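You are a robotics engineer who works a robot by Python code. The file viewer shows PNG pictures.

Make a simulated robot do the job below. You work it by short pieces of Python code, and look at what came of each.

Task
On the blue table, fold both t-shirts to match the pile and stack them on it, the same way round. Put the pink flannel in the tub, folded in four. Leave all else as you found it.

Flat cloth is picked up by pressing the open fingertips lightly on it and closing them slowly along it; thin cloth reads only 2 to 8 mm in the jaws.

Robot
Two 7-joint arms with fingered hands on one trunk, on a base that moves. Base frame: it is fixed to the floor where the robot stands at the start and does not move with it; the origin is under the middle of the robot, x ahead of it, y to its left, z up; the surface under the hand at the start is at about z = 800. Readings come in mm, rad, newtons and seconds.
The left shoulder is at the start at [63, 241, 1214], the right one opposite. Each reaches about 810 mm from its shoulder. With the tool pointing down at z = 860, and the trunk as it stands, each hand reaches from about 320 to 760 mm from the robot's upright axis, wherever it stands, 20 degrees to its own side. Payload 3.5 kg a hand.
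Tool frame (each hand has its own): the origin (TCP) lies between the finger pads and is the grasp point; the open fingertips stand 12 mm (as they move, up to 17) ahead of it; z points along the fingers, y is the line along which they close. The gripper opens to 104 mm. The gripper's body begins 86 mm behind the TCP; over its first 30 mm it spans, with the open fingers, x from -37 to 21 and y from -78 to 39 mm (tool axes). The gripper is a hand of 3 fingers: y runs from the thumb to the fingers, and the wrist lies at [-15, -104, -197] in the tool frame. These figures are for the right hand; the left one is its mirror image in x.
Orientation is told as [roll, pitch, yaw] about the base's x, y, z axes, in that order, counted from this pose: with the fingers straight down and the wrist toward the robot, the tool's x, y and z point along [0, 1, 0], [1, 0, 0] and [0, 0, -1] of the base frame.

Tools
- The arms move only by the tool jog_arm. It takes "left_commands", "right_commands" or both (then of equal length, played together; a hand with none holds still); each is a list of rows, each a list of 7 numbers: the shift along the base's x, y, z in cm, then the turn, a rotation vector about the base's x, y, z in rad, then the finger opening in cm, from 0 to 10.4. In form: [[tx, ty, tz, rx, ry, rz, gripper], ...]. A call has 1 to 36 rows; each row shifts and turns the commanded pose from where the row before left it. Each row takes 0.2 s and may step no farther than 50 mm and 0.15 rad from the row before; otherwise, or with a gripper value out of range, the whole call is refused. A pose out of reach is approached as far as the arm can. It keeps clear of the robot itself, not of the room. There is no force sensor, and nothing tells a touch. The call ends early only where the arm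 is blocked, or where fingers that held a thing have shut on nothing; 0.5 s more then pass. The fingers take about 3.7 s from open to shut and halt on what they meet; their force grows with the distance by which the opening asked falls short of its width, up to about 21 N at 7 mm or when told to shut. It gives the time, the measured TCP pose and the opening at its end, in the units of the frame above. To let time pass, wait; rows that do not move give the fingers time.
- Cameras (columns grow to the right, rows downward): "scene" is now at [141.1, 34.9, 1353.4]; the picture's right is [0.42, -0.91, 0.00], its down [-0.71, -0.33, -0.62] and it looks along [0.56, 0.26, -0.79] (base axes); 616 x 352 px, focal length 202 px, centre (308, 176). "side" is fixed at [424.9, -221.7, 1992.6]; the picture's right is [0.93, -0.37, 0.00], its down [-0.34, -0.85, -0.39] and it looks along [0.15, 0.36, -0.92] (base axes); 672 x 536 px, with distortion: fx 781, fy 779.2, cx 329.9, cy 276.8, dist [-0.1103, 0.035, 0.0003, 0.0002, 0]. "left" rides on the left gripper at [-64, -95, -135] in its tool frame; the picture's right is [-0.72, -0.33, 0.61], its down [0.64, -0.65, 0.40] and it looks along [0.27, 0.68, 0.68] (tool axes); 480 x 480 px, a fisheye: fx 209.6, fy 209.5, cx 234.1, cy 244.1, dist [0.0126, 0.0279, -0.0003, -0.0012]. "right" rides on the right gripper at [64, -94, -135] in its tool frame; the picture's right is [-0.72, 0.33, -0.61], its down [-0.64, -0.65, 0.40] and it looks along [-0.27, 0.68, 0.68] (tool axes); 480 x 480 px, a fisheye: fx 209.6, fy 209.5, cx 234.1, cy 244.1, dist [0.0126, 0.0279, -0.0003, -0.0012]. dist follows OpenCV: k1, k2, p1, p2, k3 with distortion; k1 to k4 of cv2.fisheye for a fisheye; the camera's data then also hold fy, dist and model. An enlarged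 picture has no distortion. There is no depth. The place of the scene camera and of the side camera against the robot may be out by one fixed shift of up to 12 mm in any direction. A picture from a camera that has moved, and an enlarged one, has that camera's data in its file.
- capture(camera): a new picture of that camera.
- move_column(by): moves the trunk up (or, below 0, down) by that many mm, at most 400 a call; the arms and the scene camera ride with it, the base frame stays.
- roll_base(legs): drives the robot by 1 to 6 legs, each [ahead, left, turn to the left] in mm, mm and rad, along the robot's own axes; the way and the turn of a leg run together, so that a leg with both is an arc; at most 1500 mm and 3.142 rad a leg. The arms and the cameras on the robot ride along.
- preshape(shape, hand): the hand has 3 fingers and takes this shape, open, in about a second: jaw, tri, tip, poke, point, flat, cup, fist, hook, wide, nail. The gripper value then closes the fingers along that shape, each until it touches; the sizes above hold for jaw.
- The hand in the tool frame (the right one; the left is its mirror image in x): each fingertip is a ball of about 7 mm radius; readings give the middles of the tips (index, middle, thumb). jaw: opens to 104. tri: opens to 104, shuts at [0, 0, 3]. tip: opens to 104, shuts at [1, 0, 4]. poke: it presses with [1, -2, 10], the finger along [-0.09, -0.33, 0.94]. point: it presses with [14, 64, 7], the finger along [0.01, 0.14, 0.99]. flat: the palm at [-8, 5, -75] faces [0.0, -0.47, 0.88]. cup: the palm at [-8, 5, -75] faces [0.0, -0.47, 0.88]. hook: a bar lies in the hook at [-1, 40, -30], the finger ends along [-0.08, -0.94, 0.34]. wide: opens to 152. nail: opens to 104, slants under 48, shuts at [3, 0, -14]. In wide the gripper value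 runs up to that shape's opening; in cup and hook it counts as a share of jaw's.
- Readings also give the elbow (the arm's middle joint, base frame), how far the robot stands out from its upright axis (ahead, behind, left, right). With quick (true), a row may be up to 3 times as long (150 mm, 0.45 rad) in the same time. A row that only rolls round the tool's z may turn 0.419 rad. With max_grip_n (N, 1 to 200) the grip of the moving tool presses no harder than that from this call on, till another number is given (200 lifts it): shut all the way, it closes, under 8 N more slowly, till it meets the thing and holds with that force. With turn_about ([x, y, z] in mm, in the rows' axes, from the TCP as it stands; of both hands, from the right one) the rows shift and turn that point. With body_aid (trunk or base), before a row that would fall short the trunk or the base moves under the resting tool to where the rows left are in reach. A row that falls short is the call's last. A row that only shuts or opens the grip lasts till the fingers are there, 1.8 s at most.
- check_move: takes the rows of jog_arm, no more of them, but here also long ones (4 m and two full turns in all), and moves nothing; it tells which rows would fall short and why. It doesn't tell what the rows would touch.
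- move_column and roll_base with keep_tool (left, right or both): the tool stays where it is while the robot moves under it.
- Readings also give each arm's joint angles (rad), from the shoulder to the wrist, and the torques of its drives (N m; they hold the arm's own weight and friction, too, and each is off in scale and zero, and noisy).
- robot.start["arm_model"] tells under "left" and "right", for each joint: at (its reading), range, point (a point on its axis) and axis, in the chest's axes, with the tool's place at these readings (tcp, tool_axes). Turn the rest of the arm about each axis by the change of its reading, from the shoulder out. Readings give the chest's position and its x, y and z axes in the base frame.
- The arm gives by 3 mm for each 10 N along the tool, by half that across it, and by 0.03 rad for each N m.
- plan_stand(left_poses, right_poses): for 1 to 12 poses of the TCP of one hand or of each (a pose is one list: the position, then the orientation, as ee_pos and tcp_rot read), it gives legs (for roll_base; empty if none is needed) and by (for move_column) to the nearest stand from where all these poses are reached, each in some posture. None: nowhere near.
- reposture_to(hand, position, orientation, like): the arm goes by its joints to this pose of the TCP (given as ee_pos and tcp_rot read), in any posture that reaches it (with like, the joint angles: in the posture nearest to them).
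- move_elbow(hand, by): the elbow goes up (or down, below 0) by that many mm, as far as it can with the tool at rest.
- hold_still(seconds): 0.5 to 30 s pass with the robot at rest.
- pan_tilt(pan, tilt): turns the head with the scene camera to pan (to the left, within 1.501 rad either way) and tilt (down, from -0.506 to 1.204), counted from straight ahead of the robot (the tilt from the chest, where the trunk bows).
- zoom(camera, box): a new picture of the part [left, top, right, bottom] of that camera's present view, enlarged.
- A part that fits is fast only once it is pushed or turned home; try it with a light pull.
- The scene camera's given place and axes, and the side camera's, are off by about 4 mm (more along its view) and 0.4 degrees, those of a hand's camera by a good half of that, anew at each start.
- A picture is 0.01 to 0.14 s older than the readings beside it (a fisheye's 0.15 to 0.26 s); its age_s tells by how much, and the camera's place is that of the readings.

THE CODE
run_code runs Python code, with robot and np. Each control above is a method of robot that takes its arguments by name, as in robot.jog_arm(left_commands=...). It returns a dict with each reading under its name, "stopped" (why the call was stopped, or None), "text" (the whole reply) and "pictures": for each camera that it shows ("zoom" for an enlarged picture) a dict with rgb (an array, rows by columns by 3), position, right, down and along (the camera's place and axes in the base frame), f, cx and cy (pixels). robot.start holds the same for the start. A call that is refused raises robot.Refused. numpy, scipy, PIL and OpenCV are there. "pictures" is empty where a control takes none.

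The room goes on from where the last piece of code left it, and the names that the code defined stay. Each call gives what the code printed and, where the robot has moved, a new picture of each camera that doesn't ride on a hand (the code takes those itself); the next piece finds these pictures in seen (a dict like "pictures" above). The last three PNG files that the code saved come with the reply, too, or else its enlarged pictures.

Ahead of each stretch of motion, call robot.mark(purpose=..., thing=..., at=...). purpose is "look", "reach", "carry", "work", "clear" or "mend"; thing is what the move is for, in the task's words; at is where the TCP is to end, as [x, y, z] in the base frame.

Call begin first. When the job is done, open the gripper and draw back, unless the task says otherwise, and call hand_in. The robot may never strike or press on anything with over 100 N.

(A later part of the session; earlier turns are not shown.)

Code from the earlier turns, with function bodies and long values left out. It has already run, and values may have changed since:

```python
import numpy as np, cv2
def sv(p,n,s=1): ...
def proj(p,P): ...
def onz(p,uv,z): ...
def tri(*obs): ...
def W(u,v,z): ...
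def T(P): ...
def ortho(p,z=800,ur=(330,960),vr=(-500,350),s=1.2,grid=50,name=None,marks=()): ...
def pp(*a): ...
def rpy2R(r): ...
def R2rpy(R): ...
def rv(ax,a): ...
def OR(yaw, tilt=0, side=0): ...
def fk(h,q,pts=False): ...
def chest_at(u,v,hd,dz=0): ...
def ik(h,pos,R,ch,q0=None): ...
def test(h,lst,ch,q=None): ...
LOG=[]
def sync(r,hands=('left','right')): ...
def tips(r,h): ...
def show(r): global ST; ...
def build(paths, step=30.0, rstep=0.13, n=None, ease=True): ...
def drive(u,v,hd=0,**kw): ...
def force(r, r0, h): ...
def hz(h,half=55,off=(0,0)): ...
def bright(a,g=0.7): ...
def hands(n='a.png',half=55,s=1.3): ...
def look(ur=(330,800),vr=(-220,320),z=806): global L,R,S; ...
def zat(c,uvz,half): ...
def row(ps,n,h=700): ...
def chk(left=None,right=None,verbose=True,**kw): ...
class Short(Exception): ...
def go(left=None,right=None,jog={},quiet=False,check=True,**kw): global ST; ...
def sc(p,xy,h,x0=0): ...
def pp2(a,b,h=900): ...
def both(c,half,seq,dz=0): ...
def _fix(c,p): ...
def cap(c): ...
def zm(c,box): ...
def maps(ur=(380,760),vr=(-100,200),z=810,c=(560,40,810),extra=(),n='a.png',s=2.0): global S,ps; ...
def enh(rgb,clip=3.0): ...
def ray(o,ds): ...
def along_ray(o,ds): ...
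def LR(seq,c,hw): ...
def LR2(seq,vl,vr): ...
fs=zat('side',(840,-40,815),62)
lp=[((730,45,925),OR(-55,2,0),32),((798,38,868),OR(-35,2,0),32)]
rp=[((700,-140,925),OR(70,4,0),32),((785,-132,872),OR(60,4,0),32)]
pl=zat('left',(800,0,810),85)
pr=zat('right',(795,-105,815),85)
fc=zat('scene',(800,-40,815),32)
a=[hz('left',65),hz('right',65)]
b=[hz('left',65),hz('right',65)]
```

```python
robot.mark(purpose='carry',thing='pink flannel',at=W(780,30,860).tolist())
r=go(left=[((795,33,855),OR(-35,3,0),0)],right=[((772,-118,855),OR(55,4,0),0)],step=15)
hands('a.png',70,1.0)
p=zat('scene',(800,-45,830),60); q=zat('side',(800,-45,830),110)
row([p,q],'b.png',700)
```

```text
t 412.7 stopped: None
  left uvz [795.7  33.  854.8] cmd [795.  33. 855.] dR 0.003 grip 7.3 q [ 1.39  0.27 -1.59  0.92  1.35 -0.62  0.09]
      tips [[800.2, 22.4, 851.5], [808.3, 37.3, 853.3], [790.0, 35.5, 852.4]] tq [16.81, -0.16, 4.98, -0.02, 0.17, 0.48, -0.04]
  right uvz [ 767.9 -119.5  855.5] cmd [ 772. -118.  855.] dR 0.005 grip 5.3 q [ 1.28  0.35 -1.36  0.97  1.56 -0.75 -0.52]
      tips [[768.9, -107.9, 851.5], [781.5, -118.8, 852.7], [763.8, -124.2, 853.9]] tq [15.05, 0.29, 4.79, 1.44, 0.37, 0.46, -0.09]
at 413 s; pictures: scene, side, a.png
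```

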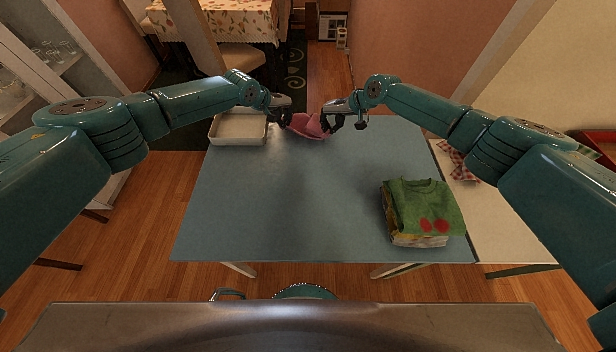

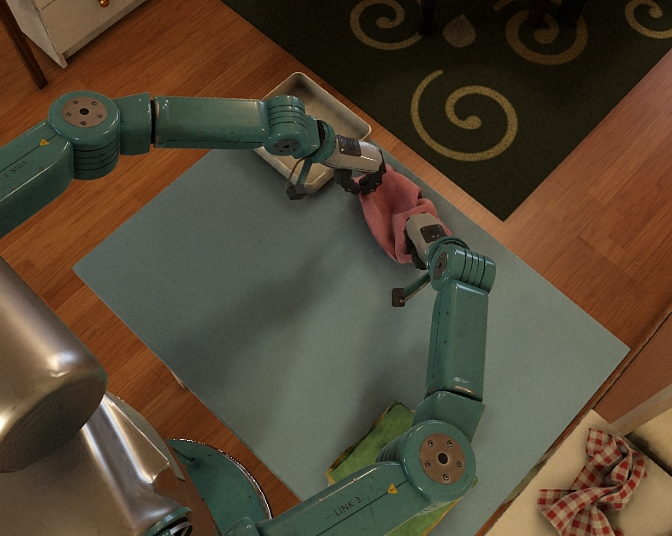

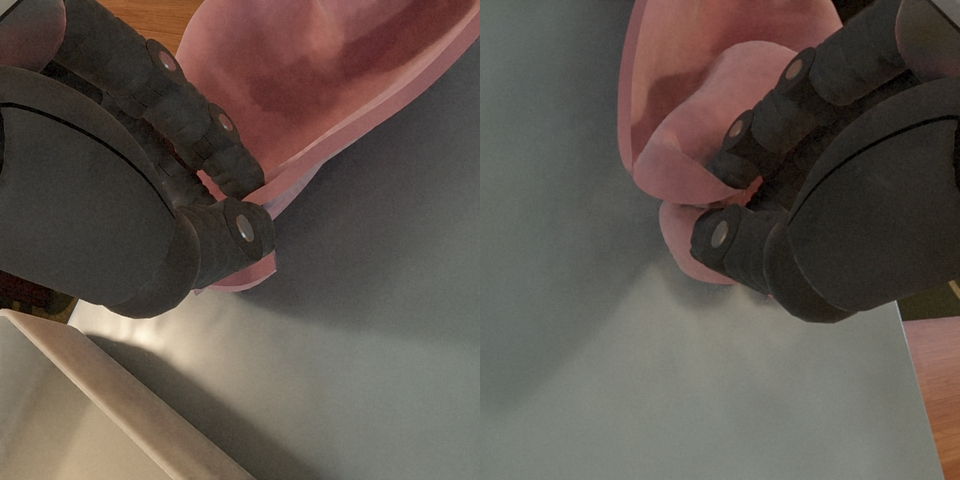

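```python
print(p['rgb'].shape,q['rgb'].shape)
sv(bright(p['rgb']),'a.png',1.4); sv(bright(q['rgb']),'b.png',1.4)
L=[((740,50,960),OR(-32,8,0),0),((690,60,1075),OR(-30,12,0),0)]
R=[((735,-115,960),OR(42,8,0),0),((690,-115,1075),OR(30,12,0),0)]
print(chk(L,R))
```

```text
(352, 616, 3) (538, 672, 3)
10 rows: OK
True
at 413 s; pictures: scene, side, a.png, b.png
```

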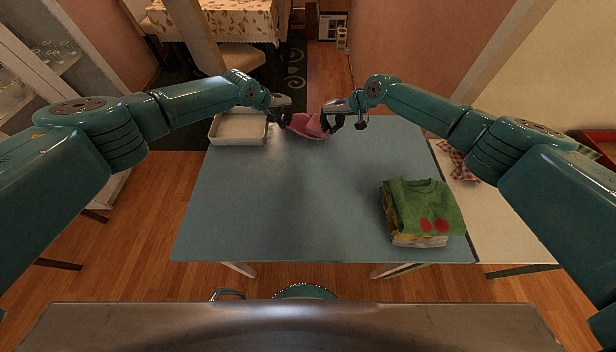

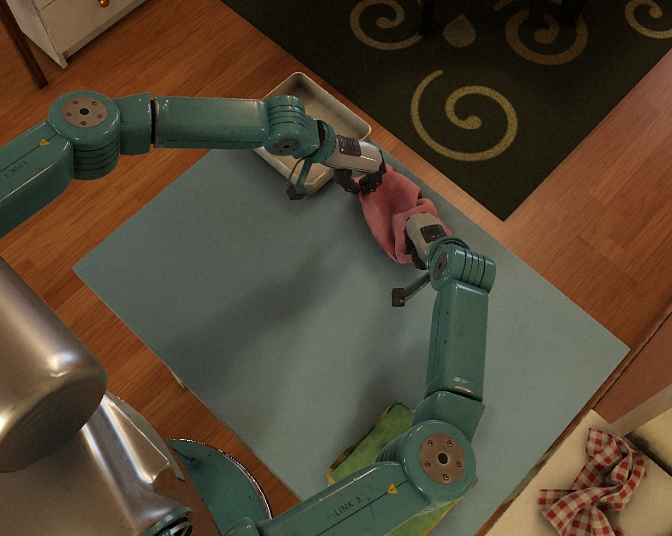

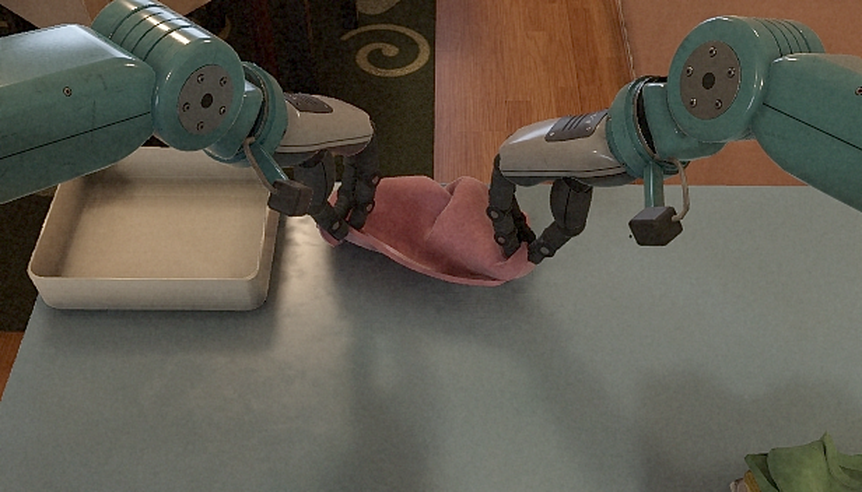

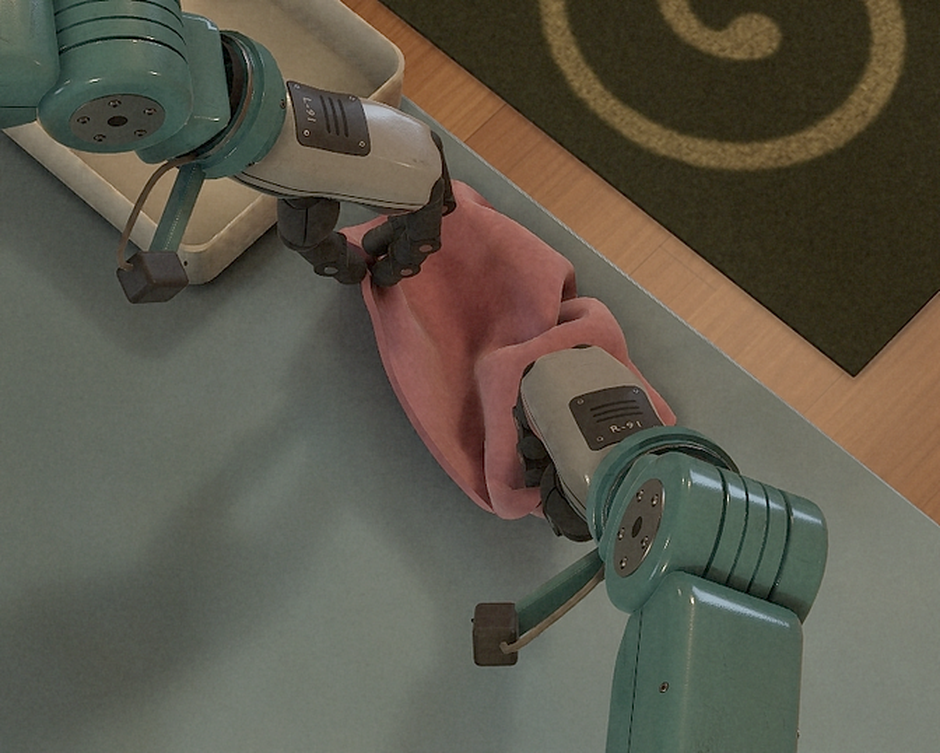

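```python
robot.mark(purpose='carry',thing='pink flannel',at=W(690,58,1075).tolist())
L=[((745,48,960),OR(-32,8,0),0),((700,58,1075),OR(-30,12,0),0)]
R=[((738,-115,960),OR(42,8,0),0),((700,-115,1075),OR(30,12,0),0)]
r=go(L,R,step=22)
hands('a.png',90,1.0)
p=zat('scene',(700,-30,980),85); q=zat('side',(700,-30,980),130)
sv(bright(p['rgb']),'b.png',1.5); sv(bright(q['rgb']),'c.png',1.4)
```

```text
t 415.7 stopped: None
  left uvz [ 700.1   58.2 1075.1] cmd [ 700.   58. 1075.] dR 0.001 grip 7.0 q [ 1.72  0.74 -1.49  1.87  1.07 -0.98  0.76]
      tips [[706.2, 48.0, 1073.8], [712.4, 63.5, 1074.9], [695.4, 60.0, 1072.8]] tq [13.47, 0.28, 6.49, -0.29, -0.43, 0.4, 0.08]
  right uvz [ 696.4 -116.8 1075.7] cmd [ 700. -115. 1075.] dR 0.007 grip 5.3 q [ 1.59  0.67 -1.33  1.89  0.98 -1.1   0.77]
      tips [[702.7, -106.5, 1073.2], [709.3, -121.9, 1074.1], [692.5, -118.0, 1074.0]] tq [12.76, 0.47, 6.1, -0.07, -0.27, 0.69, -0.08]
at 417 s; pictures: scene, side, a.png, b.png, c.png
```

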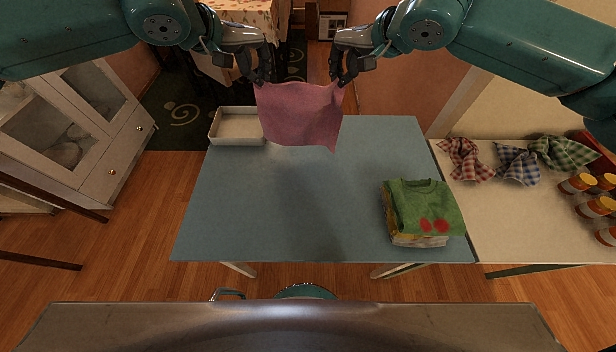

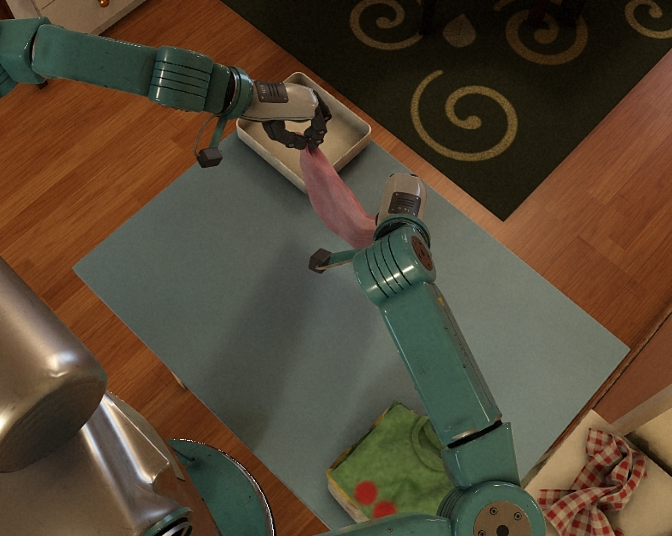

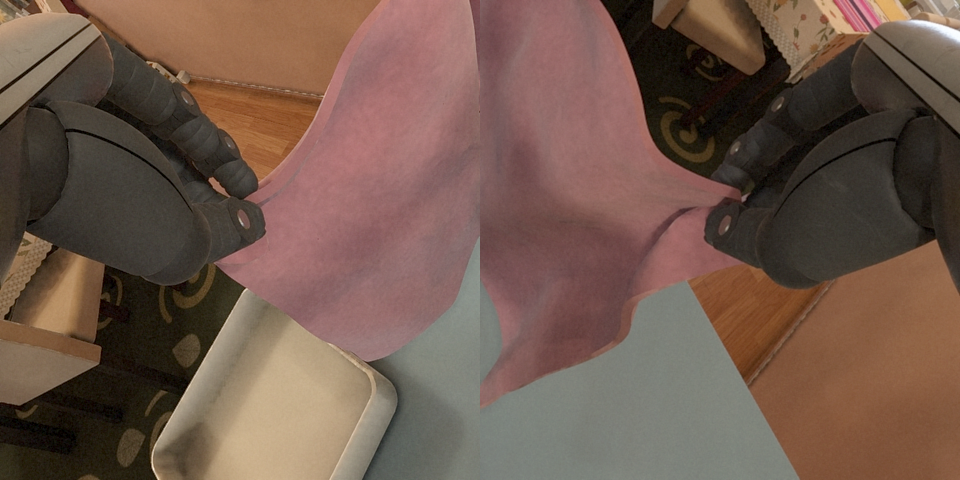

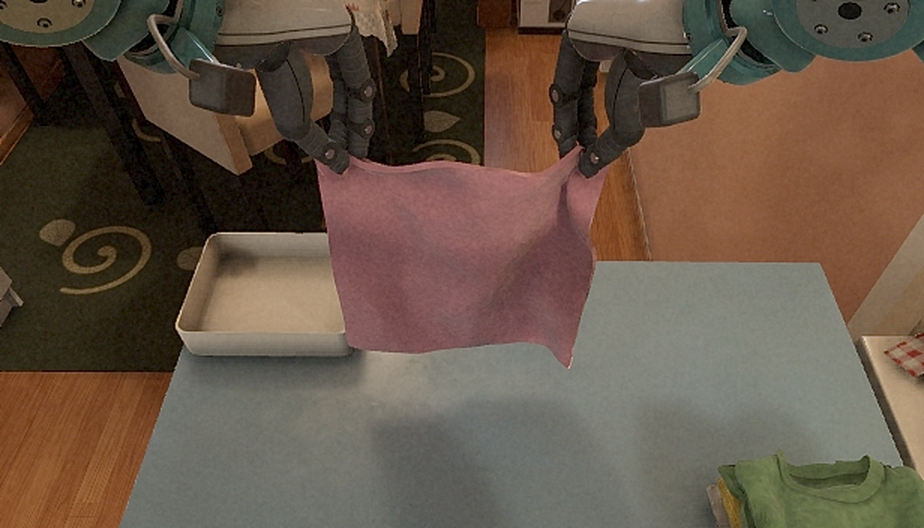

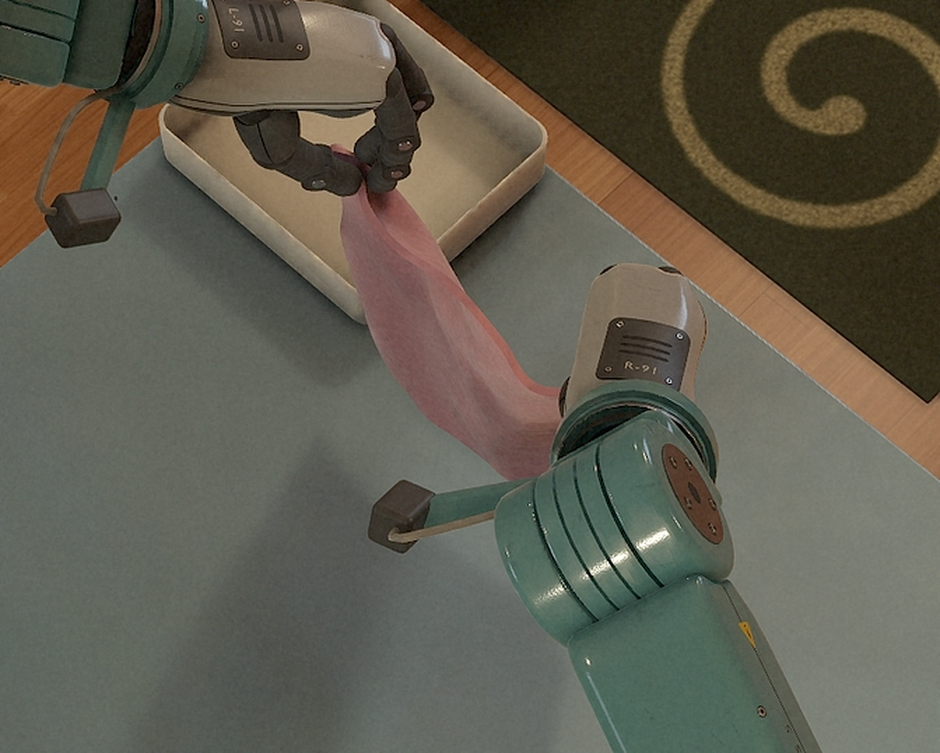

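```python
pS=p
pl=cap('left');pr=cap('right')
sv(bright(np.hstack([pl['rgb'],pr['rgb']])),'a.png',1.9)
```

```text
at 419 s; pictures: a.png
```

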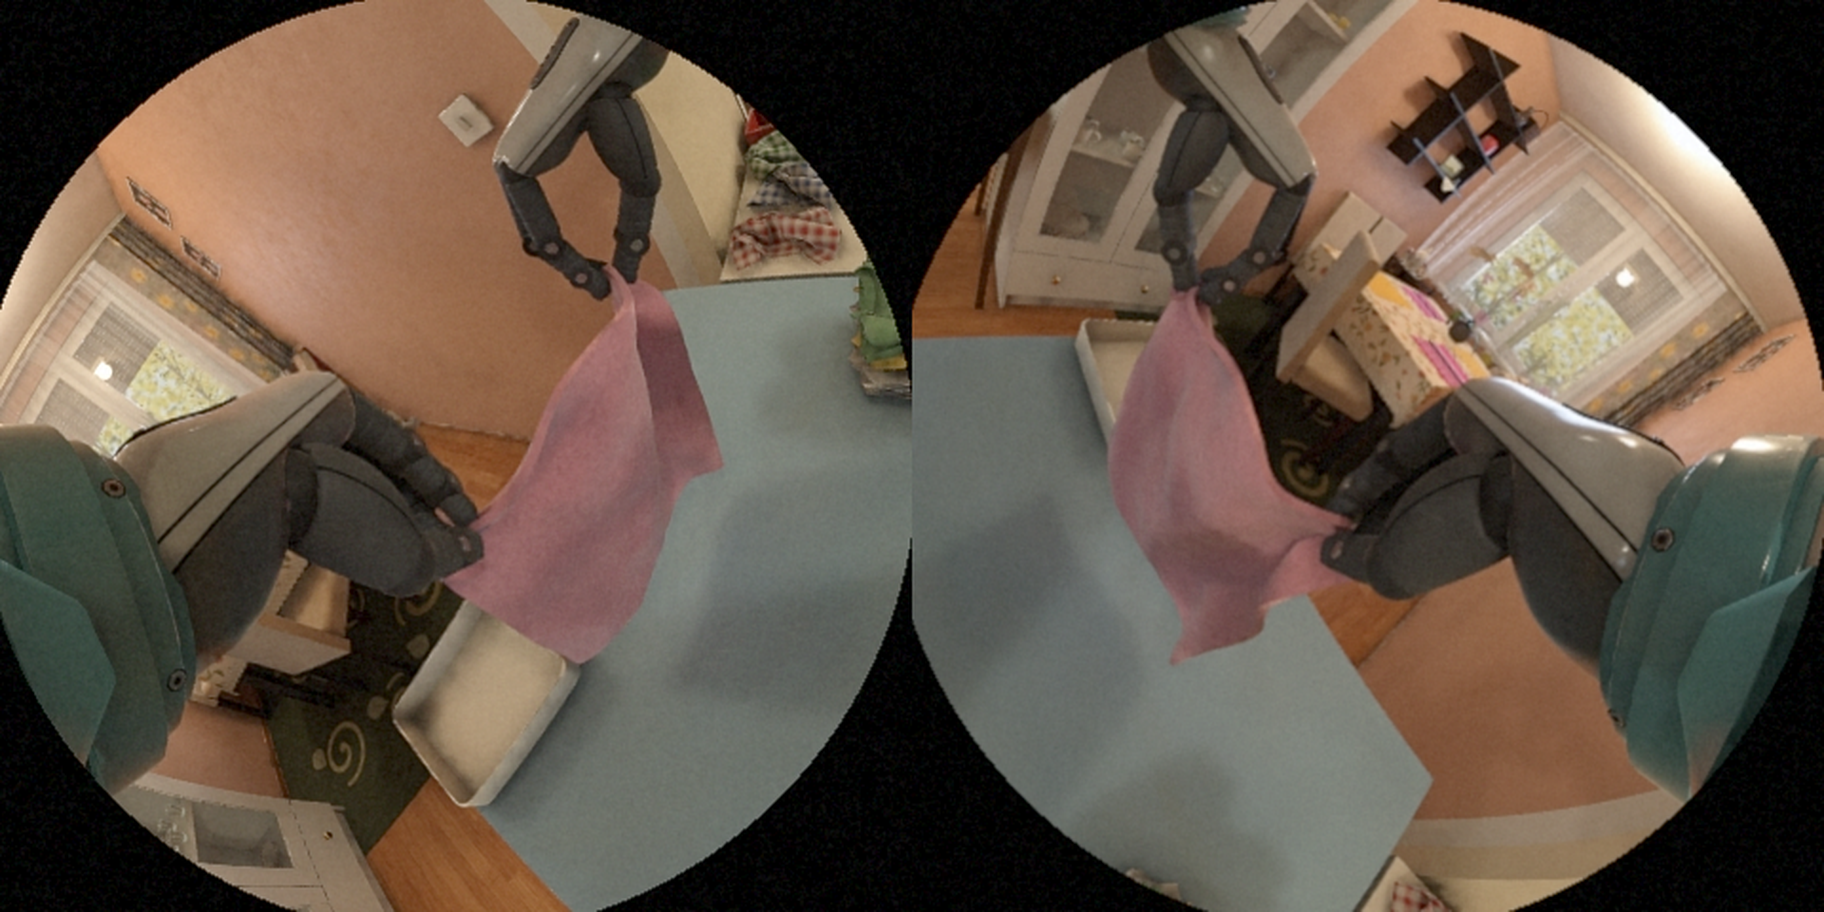

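```python
f=1.9
S_=lambda x,y:(pS,(x/1.5,y/1.5)); L_=lambda x,y:(pl,(x/f,y/f)); R_=lambda x,y:(pr,((x-912)/f,y/f))
print('BR');pp(S_(570,368),L_(722,467),R_(1172,662))
print('BL');pp(S_(348,348),L_(578,662))
print('TL');pp(S_(316,158),L_(444,579))
print('TR');pp(S_(608,165),R_(1352,580));pp(S_(608,165),L_(640,283))
print('bottom mid');pp(S_(530,345),L_(680,492))
print('bottom mid2');pp(S_(400,353),L_(641,605))
```

```text
BR
[ 693.1 -129.6  849. ] [6.1 4.7 1.6]
BL
[746.7  99.1 826. ] [3.7 3.7]
TL
[ 696.4   74.1 1077. ] [2.9 2.9]
TR
[ 670.5 -131.7 1091.7] [0.4 0.4]
[ 702.8 -136.6 1060.4] [9.2 9.2]
bottom mid
[725.  -92.4 849.9] [3.4 3.4]
bottom mid2
[693.2  30.9 881. ] [4.9 4.9]
at 419 s; pictures: none, as the robot has not moved
```

```python
seq=[(712,1045,28,12,0),(680,1010,28,14,0),(620,950,28,16,0),(550,895,30,16,0),(490,860,32,15,0)]
L,R=LR2(seq,48,-140)
L[0]=((712,50,1045),L[0][1],0); R[0]=((712,-135,1045),R[0][1],0)
print(chk(L,R))
robot.mark(purpose='work',thing='pink flannel',at=W(490,48,860).tolist())
r=go(L,R,step=20)
maps(ur=(420,780),vr=(-220,140),z=805,c=(610,-45,810),s=2.2)
p=zat('scene',(600,-45,820),75); sv(bright(p['rgb']),'b.png',1.6)
hands('c.png',110,1.0)
```

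```text
13 rows: OK
True
t 423.4 stopped: None
  left uvz [489.6  47.8 860.5] cmd [490.  48. 860.] dR 0.005 grip 7.0 q [ 1.    0.89 -1.73  2.41 -0.12 -1.09  1.32]
      tips [[495.4, 37.3, 859.8], [502.1, 52.6, 860.6], [485.1, 49.6, 858.0]] tq [8.01, 2.72, 3.48, 3.32, -0.55, 0.14, 0.01]
  right uvz [ 485.7 -141.5  860.7] cmd [ 490. -140.  860.] dR 0.007 grip 5.3 q [ 0.84  0.95 -1.58  2.44 -0.13 -1.07  1.23]
      tips [[491.8, -131.0, 858.7], [498.8, -146.2, 859.5], [481.9, -142.9, 858.8]] tq [6.4, 3.92, 3.38, 3.95, -0.48, 0.43, -0.03]
at 423 s; pictures: scene, side, a.png, b.png, c.png
```

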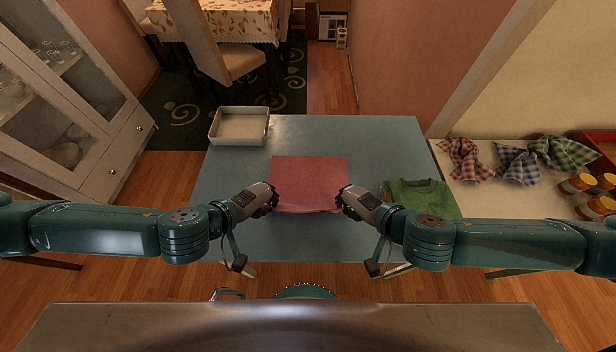

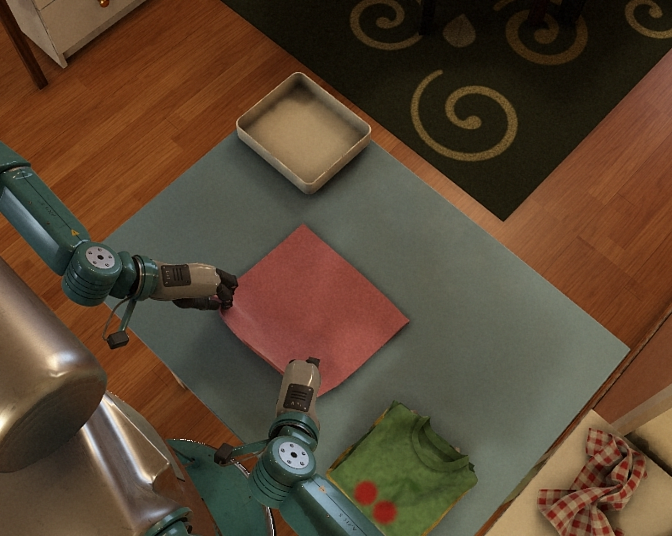

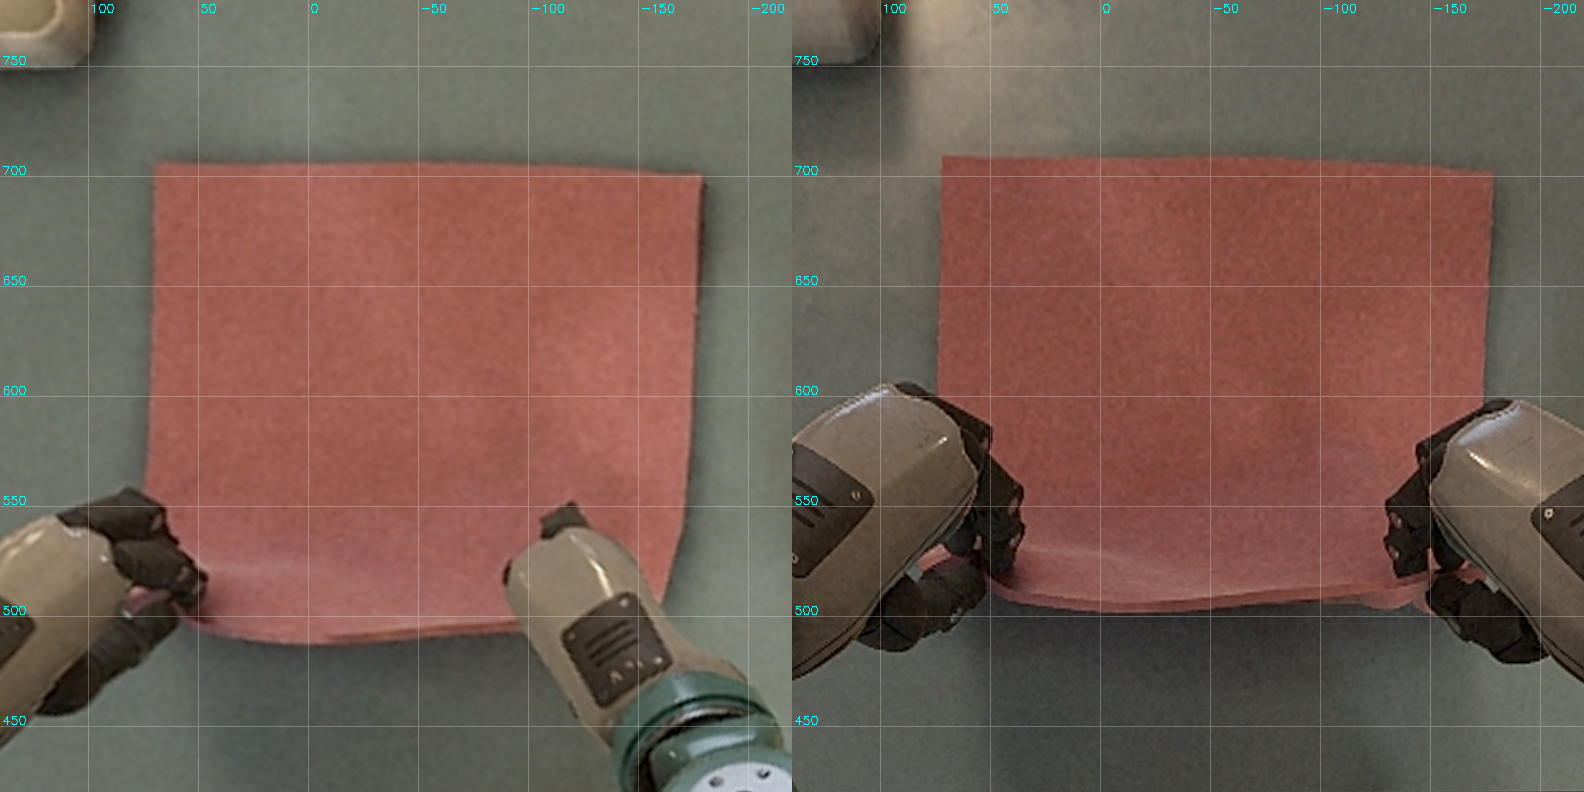

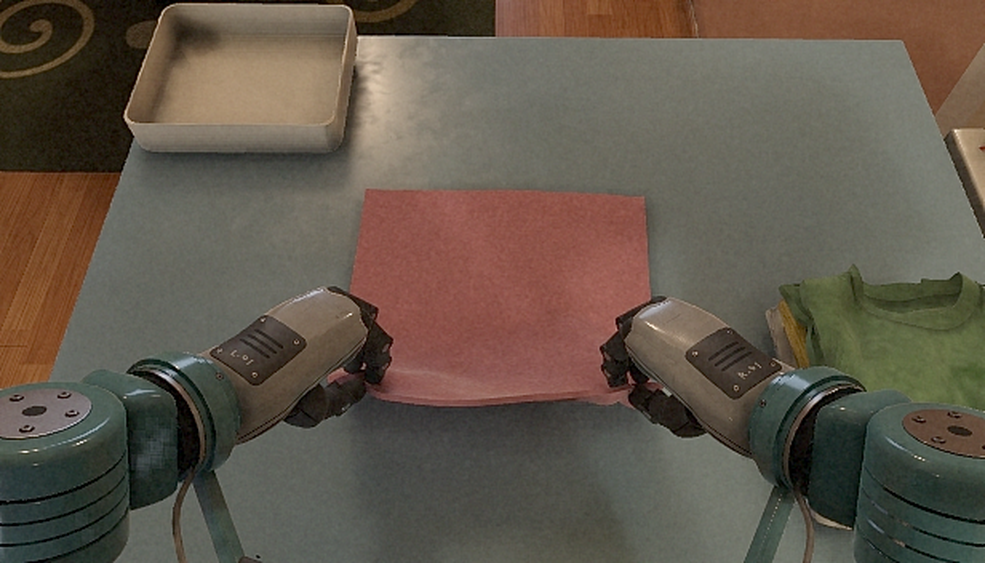

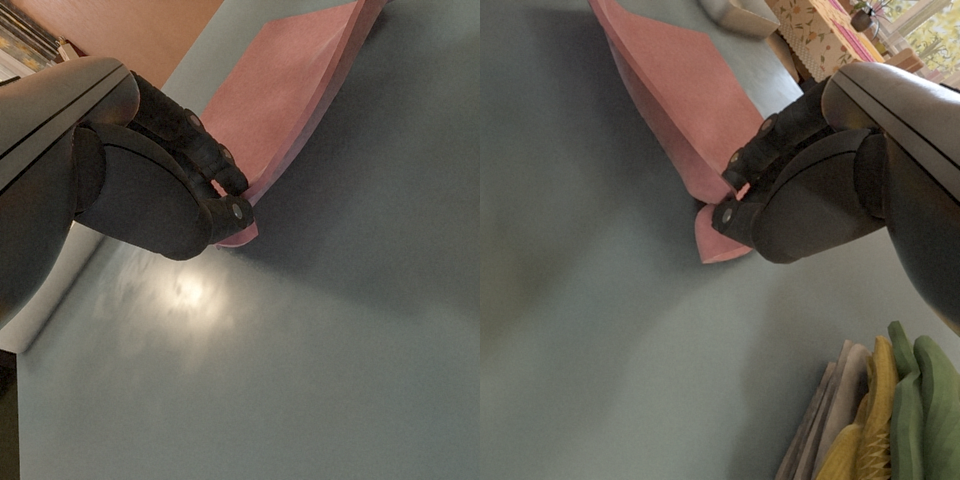

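```python
seq=[(528,897,30,8,0),(585,915,28,-3,0),(640,892,27,-12,0),(674,850,26,-19,0)]
L,R=LR2(seq,47,-146)
print(chk(L,R))
robot.mark(purpose='work',thing='pink flannel',at=W(690,47,826).tolist())
r=go(L,R,step=15)
maps(ur=(500,780),vr=(-220,140),z=805,c=(640,-45,810),s=2.2)
p=zat('scene',(640,-45,820),60); sv(bright(p['rgb']),'b.png',1.6)
hands('c.png',110,1.4)
```

```text
10 rows: OK
True
t 427.4 stopped: None
  left uvz [674.1  47.  849.6] cmd [674.  47. 850.] dR 0.004 grip 4.6 q [ 1.41  0.38 -1.6   1.35  1.17 -1.12  0.58]
      tips [[678.3, 39.0, 842.9], [683.5, 54.8, 845.8], [667.8, 49.1, 849.2]] tq [16.15, 1.23, 5.06, 0.23, -0.36, 0.0, 0.0]
  right uvz [ 669.3 -147.3  850.7] cmd [ 674. -146.  850.] dR 0.005 grip 4.0 q [ 1.31  0.46 -1.45  1.43  1.07 -1.2   0.56]
      tips [[672.9, -139.2, 844.9], [679.9, -154.9, 845.9], [663.9, -150.3, 850.9]] tq [14.28, 1.65, 5.3, 0.79, -0.23, 0.15, -0.15]
at 428 s; pictures: scene, side, a.png, b.png, c.png
```

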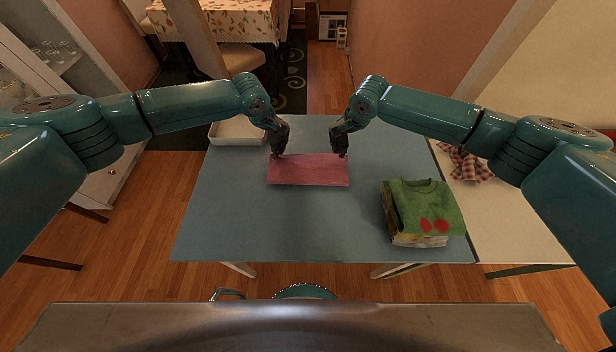

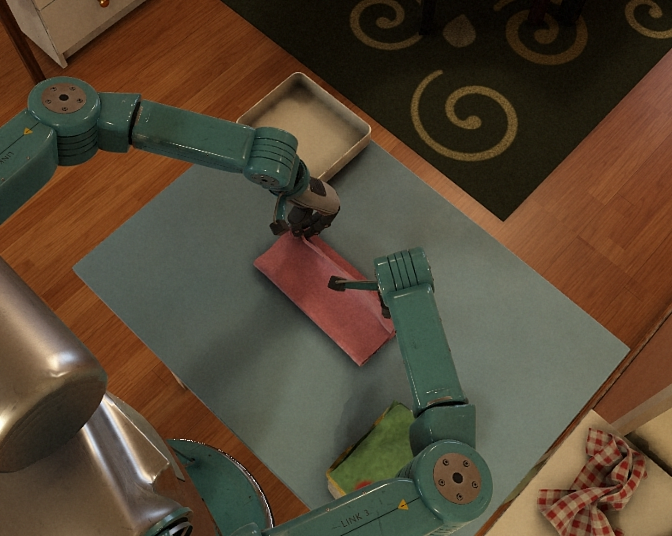

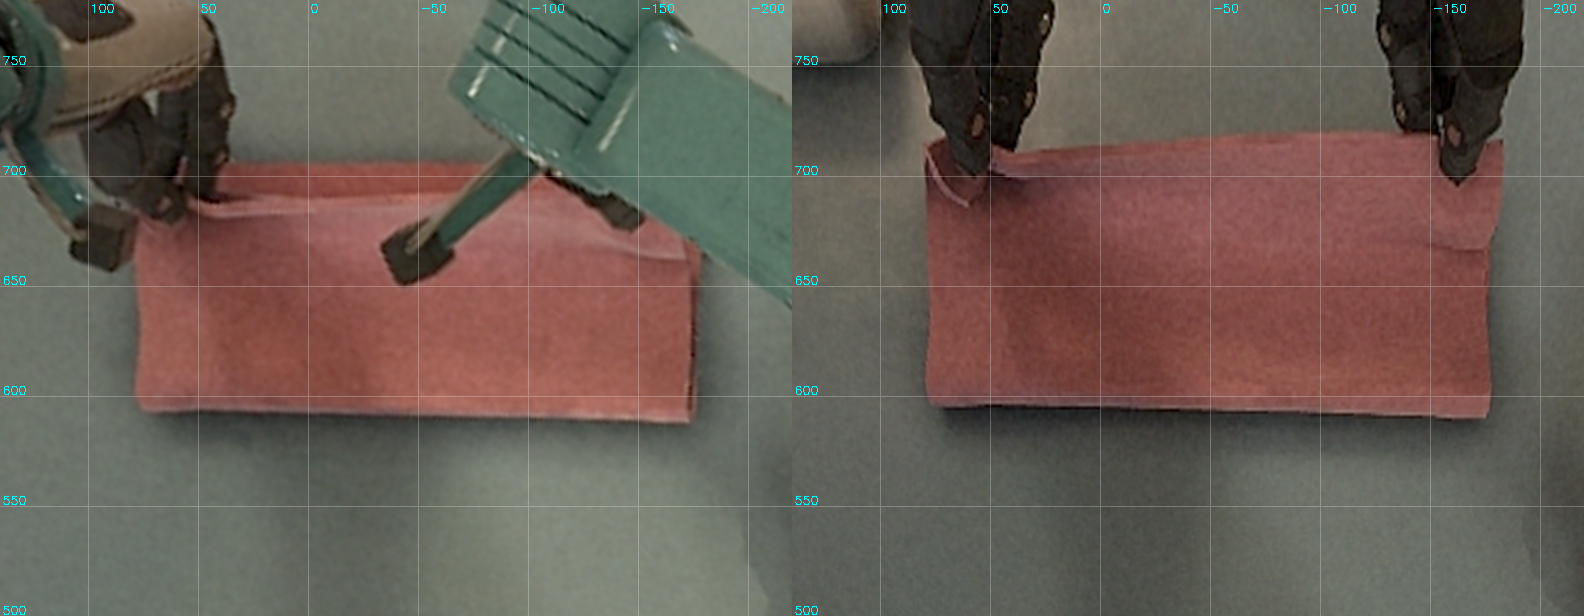

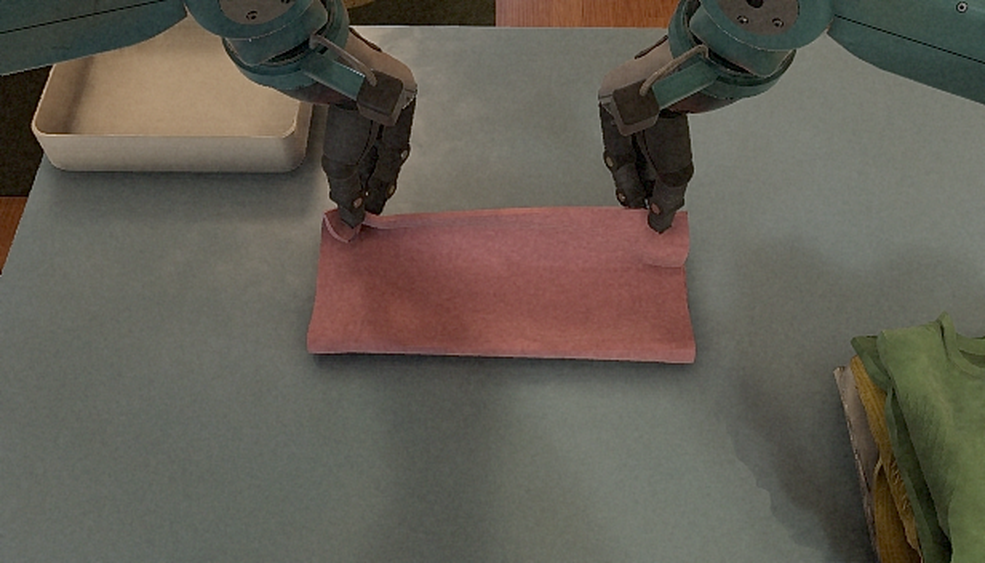

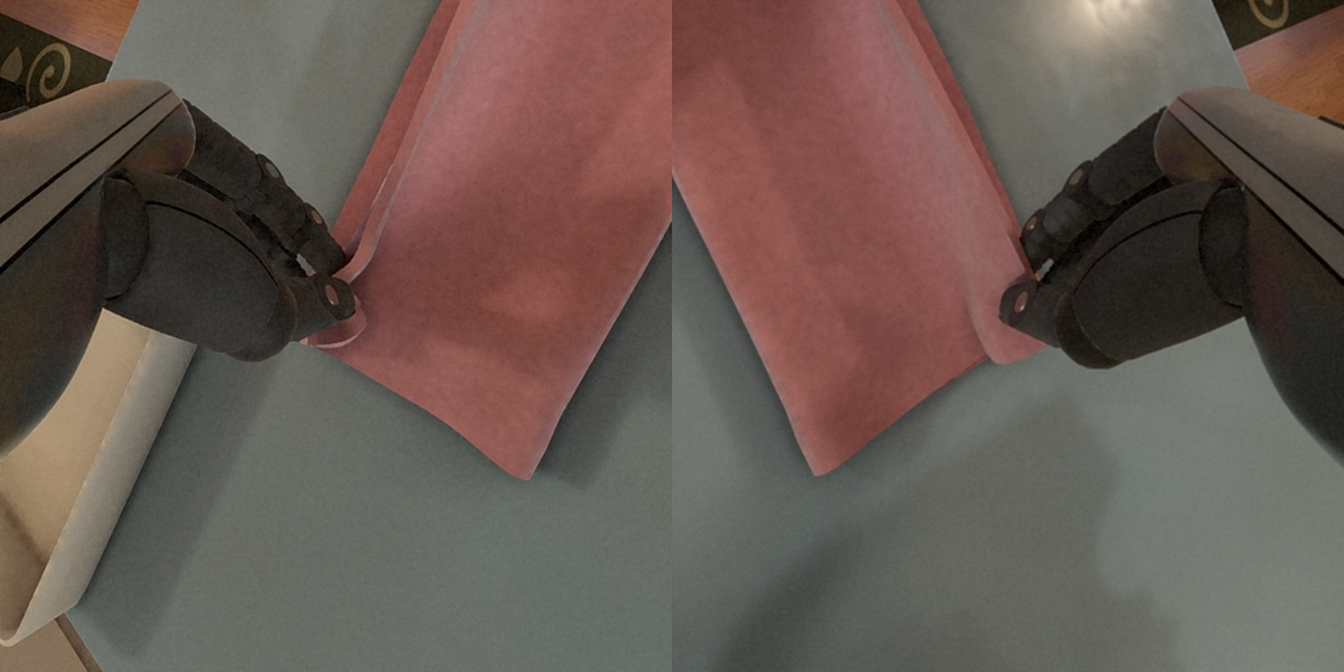

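```python
robot.mark(purpose='work',thing='pink flannel',at=W(690,46,823).tolist())
r=go(left=[((690,46,823),OR(-26,-20,0),0)],right=[((682,-147,823),OR(26,-20,0),0)],n=3,quiet=True)
r=go(left=[((692,46,823),OR(-26,-20,0),22)],right=[((684,-147,823),OR(26,-20,0),22)],n=5,ease=False)
maps(ur=(540,780),vr=(-220,140),z=805,c=(640,-45,810),s=2.2)
p=zat('scene',(640,-45,820),55); sv(bright(p['rgb']),'b.png',1.6)
hands('c.png',70,1.4)
```

```text
t 430.6 stopped: None
  left uvz [692.3  46.6 823.4] cmd [692.  46. 823.] dR 0.003 grip 22.0 q [ 1.36  0.3  -1.6   1.16  1.19 -1.07  0.48]
      tips [[703.4, 34.5, 812.8], [711.2, 49.2, 814.0], [675.4, 54.8, 827.2]] tq [15.8, -0.31, 4.92, 0.81, -0.04, 0.24, -0.01]
  right uvz [ 680.2 -148.5  823.9] cmd [ 684. -147.  823.] dR 0.010 grip 20.9 q [ 1.29  0.41 -1.48  1.3   1.08 -1.13  0.51]
      tips [[691.7, -136.4, 814.0], [699.1, -151.0, 813.6], [663.9, -157.3, 827.5]] tq [14.17, 0.65, 5.08, 1.53, -0.04, 0.33, -0.07]
at 431 s; pictures: scene, side, a.png, b.png, c.png
```

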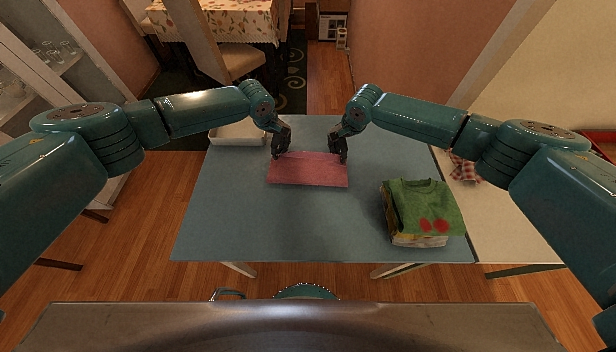

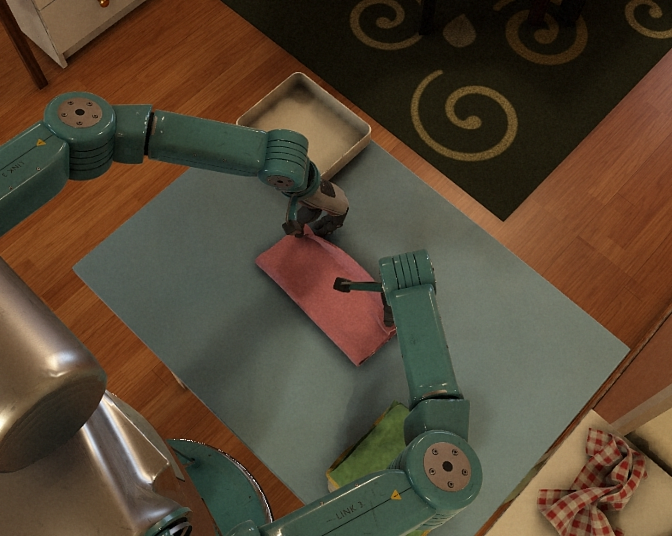

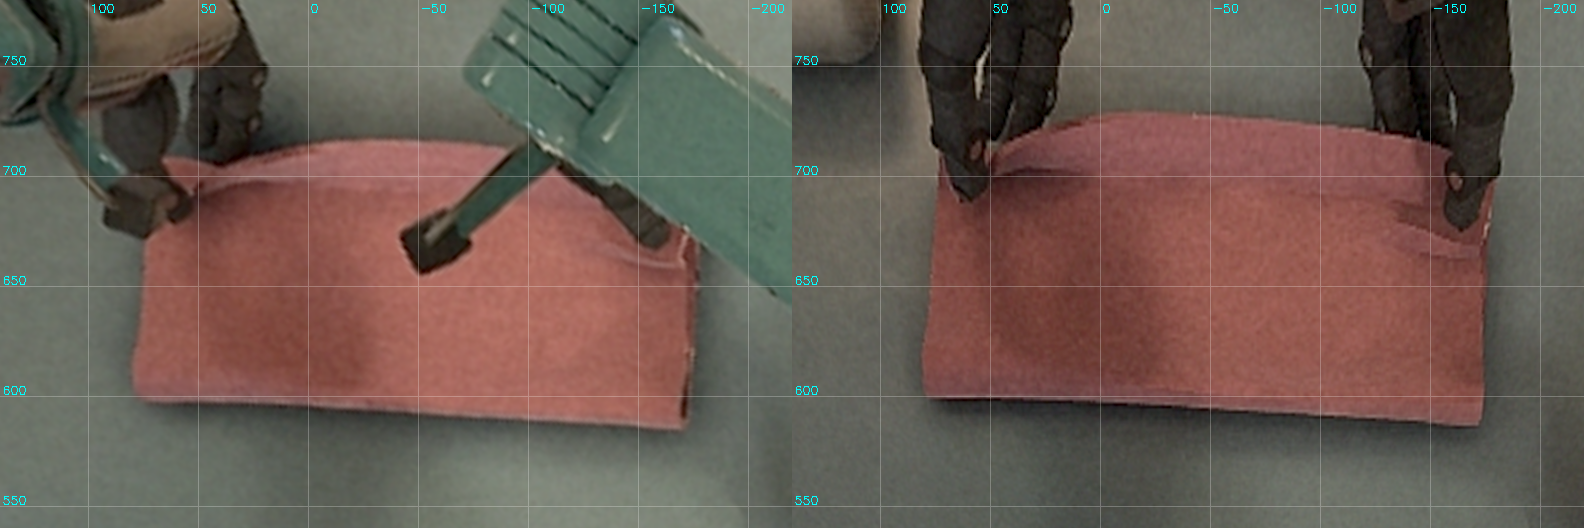

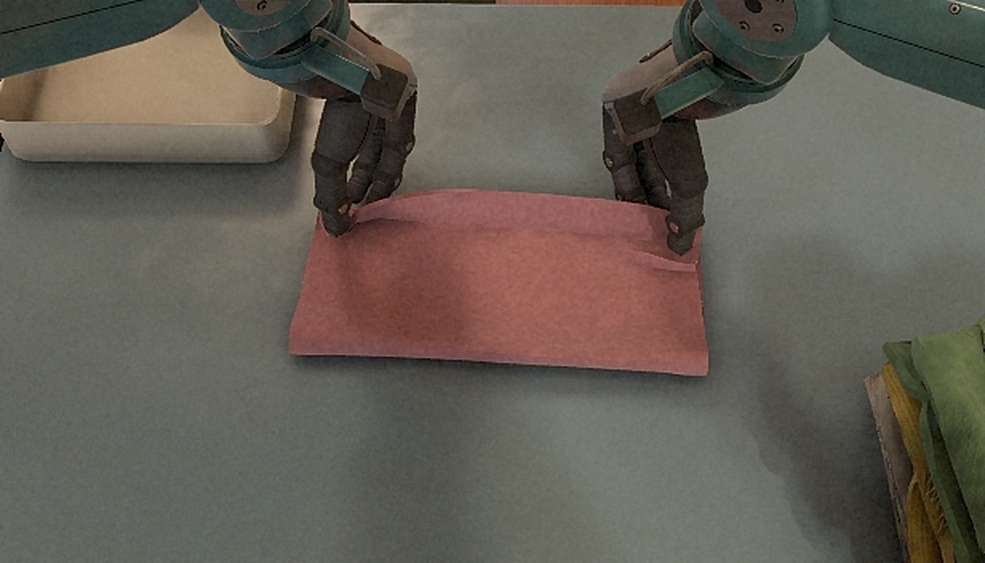

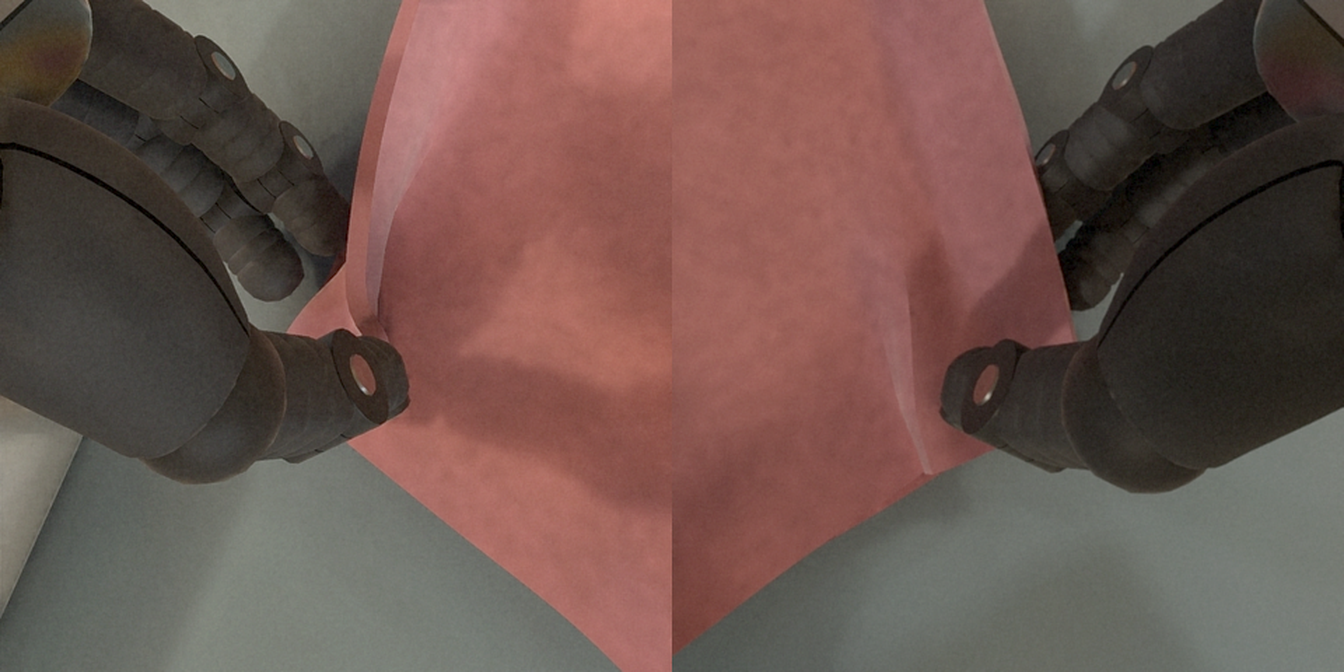

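```python
robot.mark(purpose='clear',thing='pink flannel',at=W(690,60,900).tolist())
L=[((708,44,825),OR(-26,-12,0),24),((716,44,845),OR(-28,-6,0),28),((700,55,900),OR(-42,0,0),34)]
R=[((704,-147,823),OR(26,-12,0),24),((714,-147,845),OR(26,-6,0),28),((700,-170,910),OR(26,0,0),34)]
r=go(L,R,step=10)
maps(ur=(540,780),vr=(-220,140),z=807,c=(640,-45,810),s=2.2)
p=zat('scene',(640,-45,820),55); sv(bright(p['rgb']),'b.png',1.6)
hands('c.png',130,1.4)
bs=np.array([l['robot x, y, heading'] for l in LOG if 'robot x, y, heading' in l]); 
print(np.unique(np.array([T([b[0],b[1],0])[:2] for b in bs]).round(-1),axis=0))
```

```text
t 433.7 stopped: None
  left uvz [699.9  56.  900.3] cmd [700.  55. 900.] dR 0.005 grip 33.2 q [ 1.42  0.6  -1.56  1.56  1.15 -0.81  0.33]
      tips [[713.5, 35.5, 896.1], [724.6, 48.0, 896.1], [682.8, 72.0, 897.1]] tq [14.68, 0.37, 6.11, 0.22, -0.05, 0.39, 0.02]
  right uvz [ 696.6 -171.3  910.5] cmd [ 700. -170.  910.] dR 0.006 grip 32.1 q [ 1.31  0.69 -1.4   1.71  0.88 -1.01  0.68]
      tips [[714.2, -155.5, 906.3], [722.9, -170.6, 907.0], [674.5, -181.7, 907.3]] tq [13.36, 1.42, 5.97, 1.33, -0.13, 0.46, -0.08]
[[  50. -340.]
 [  80. -300.]
 [ 100.   50.]
 [ 130. -320.]
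 [ 130.   20.]
 [ 130.   30.]
 [ 140.  -40.]]
at 434 s; pictures: scene, side, a.png, b.png, c.png
```

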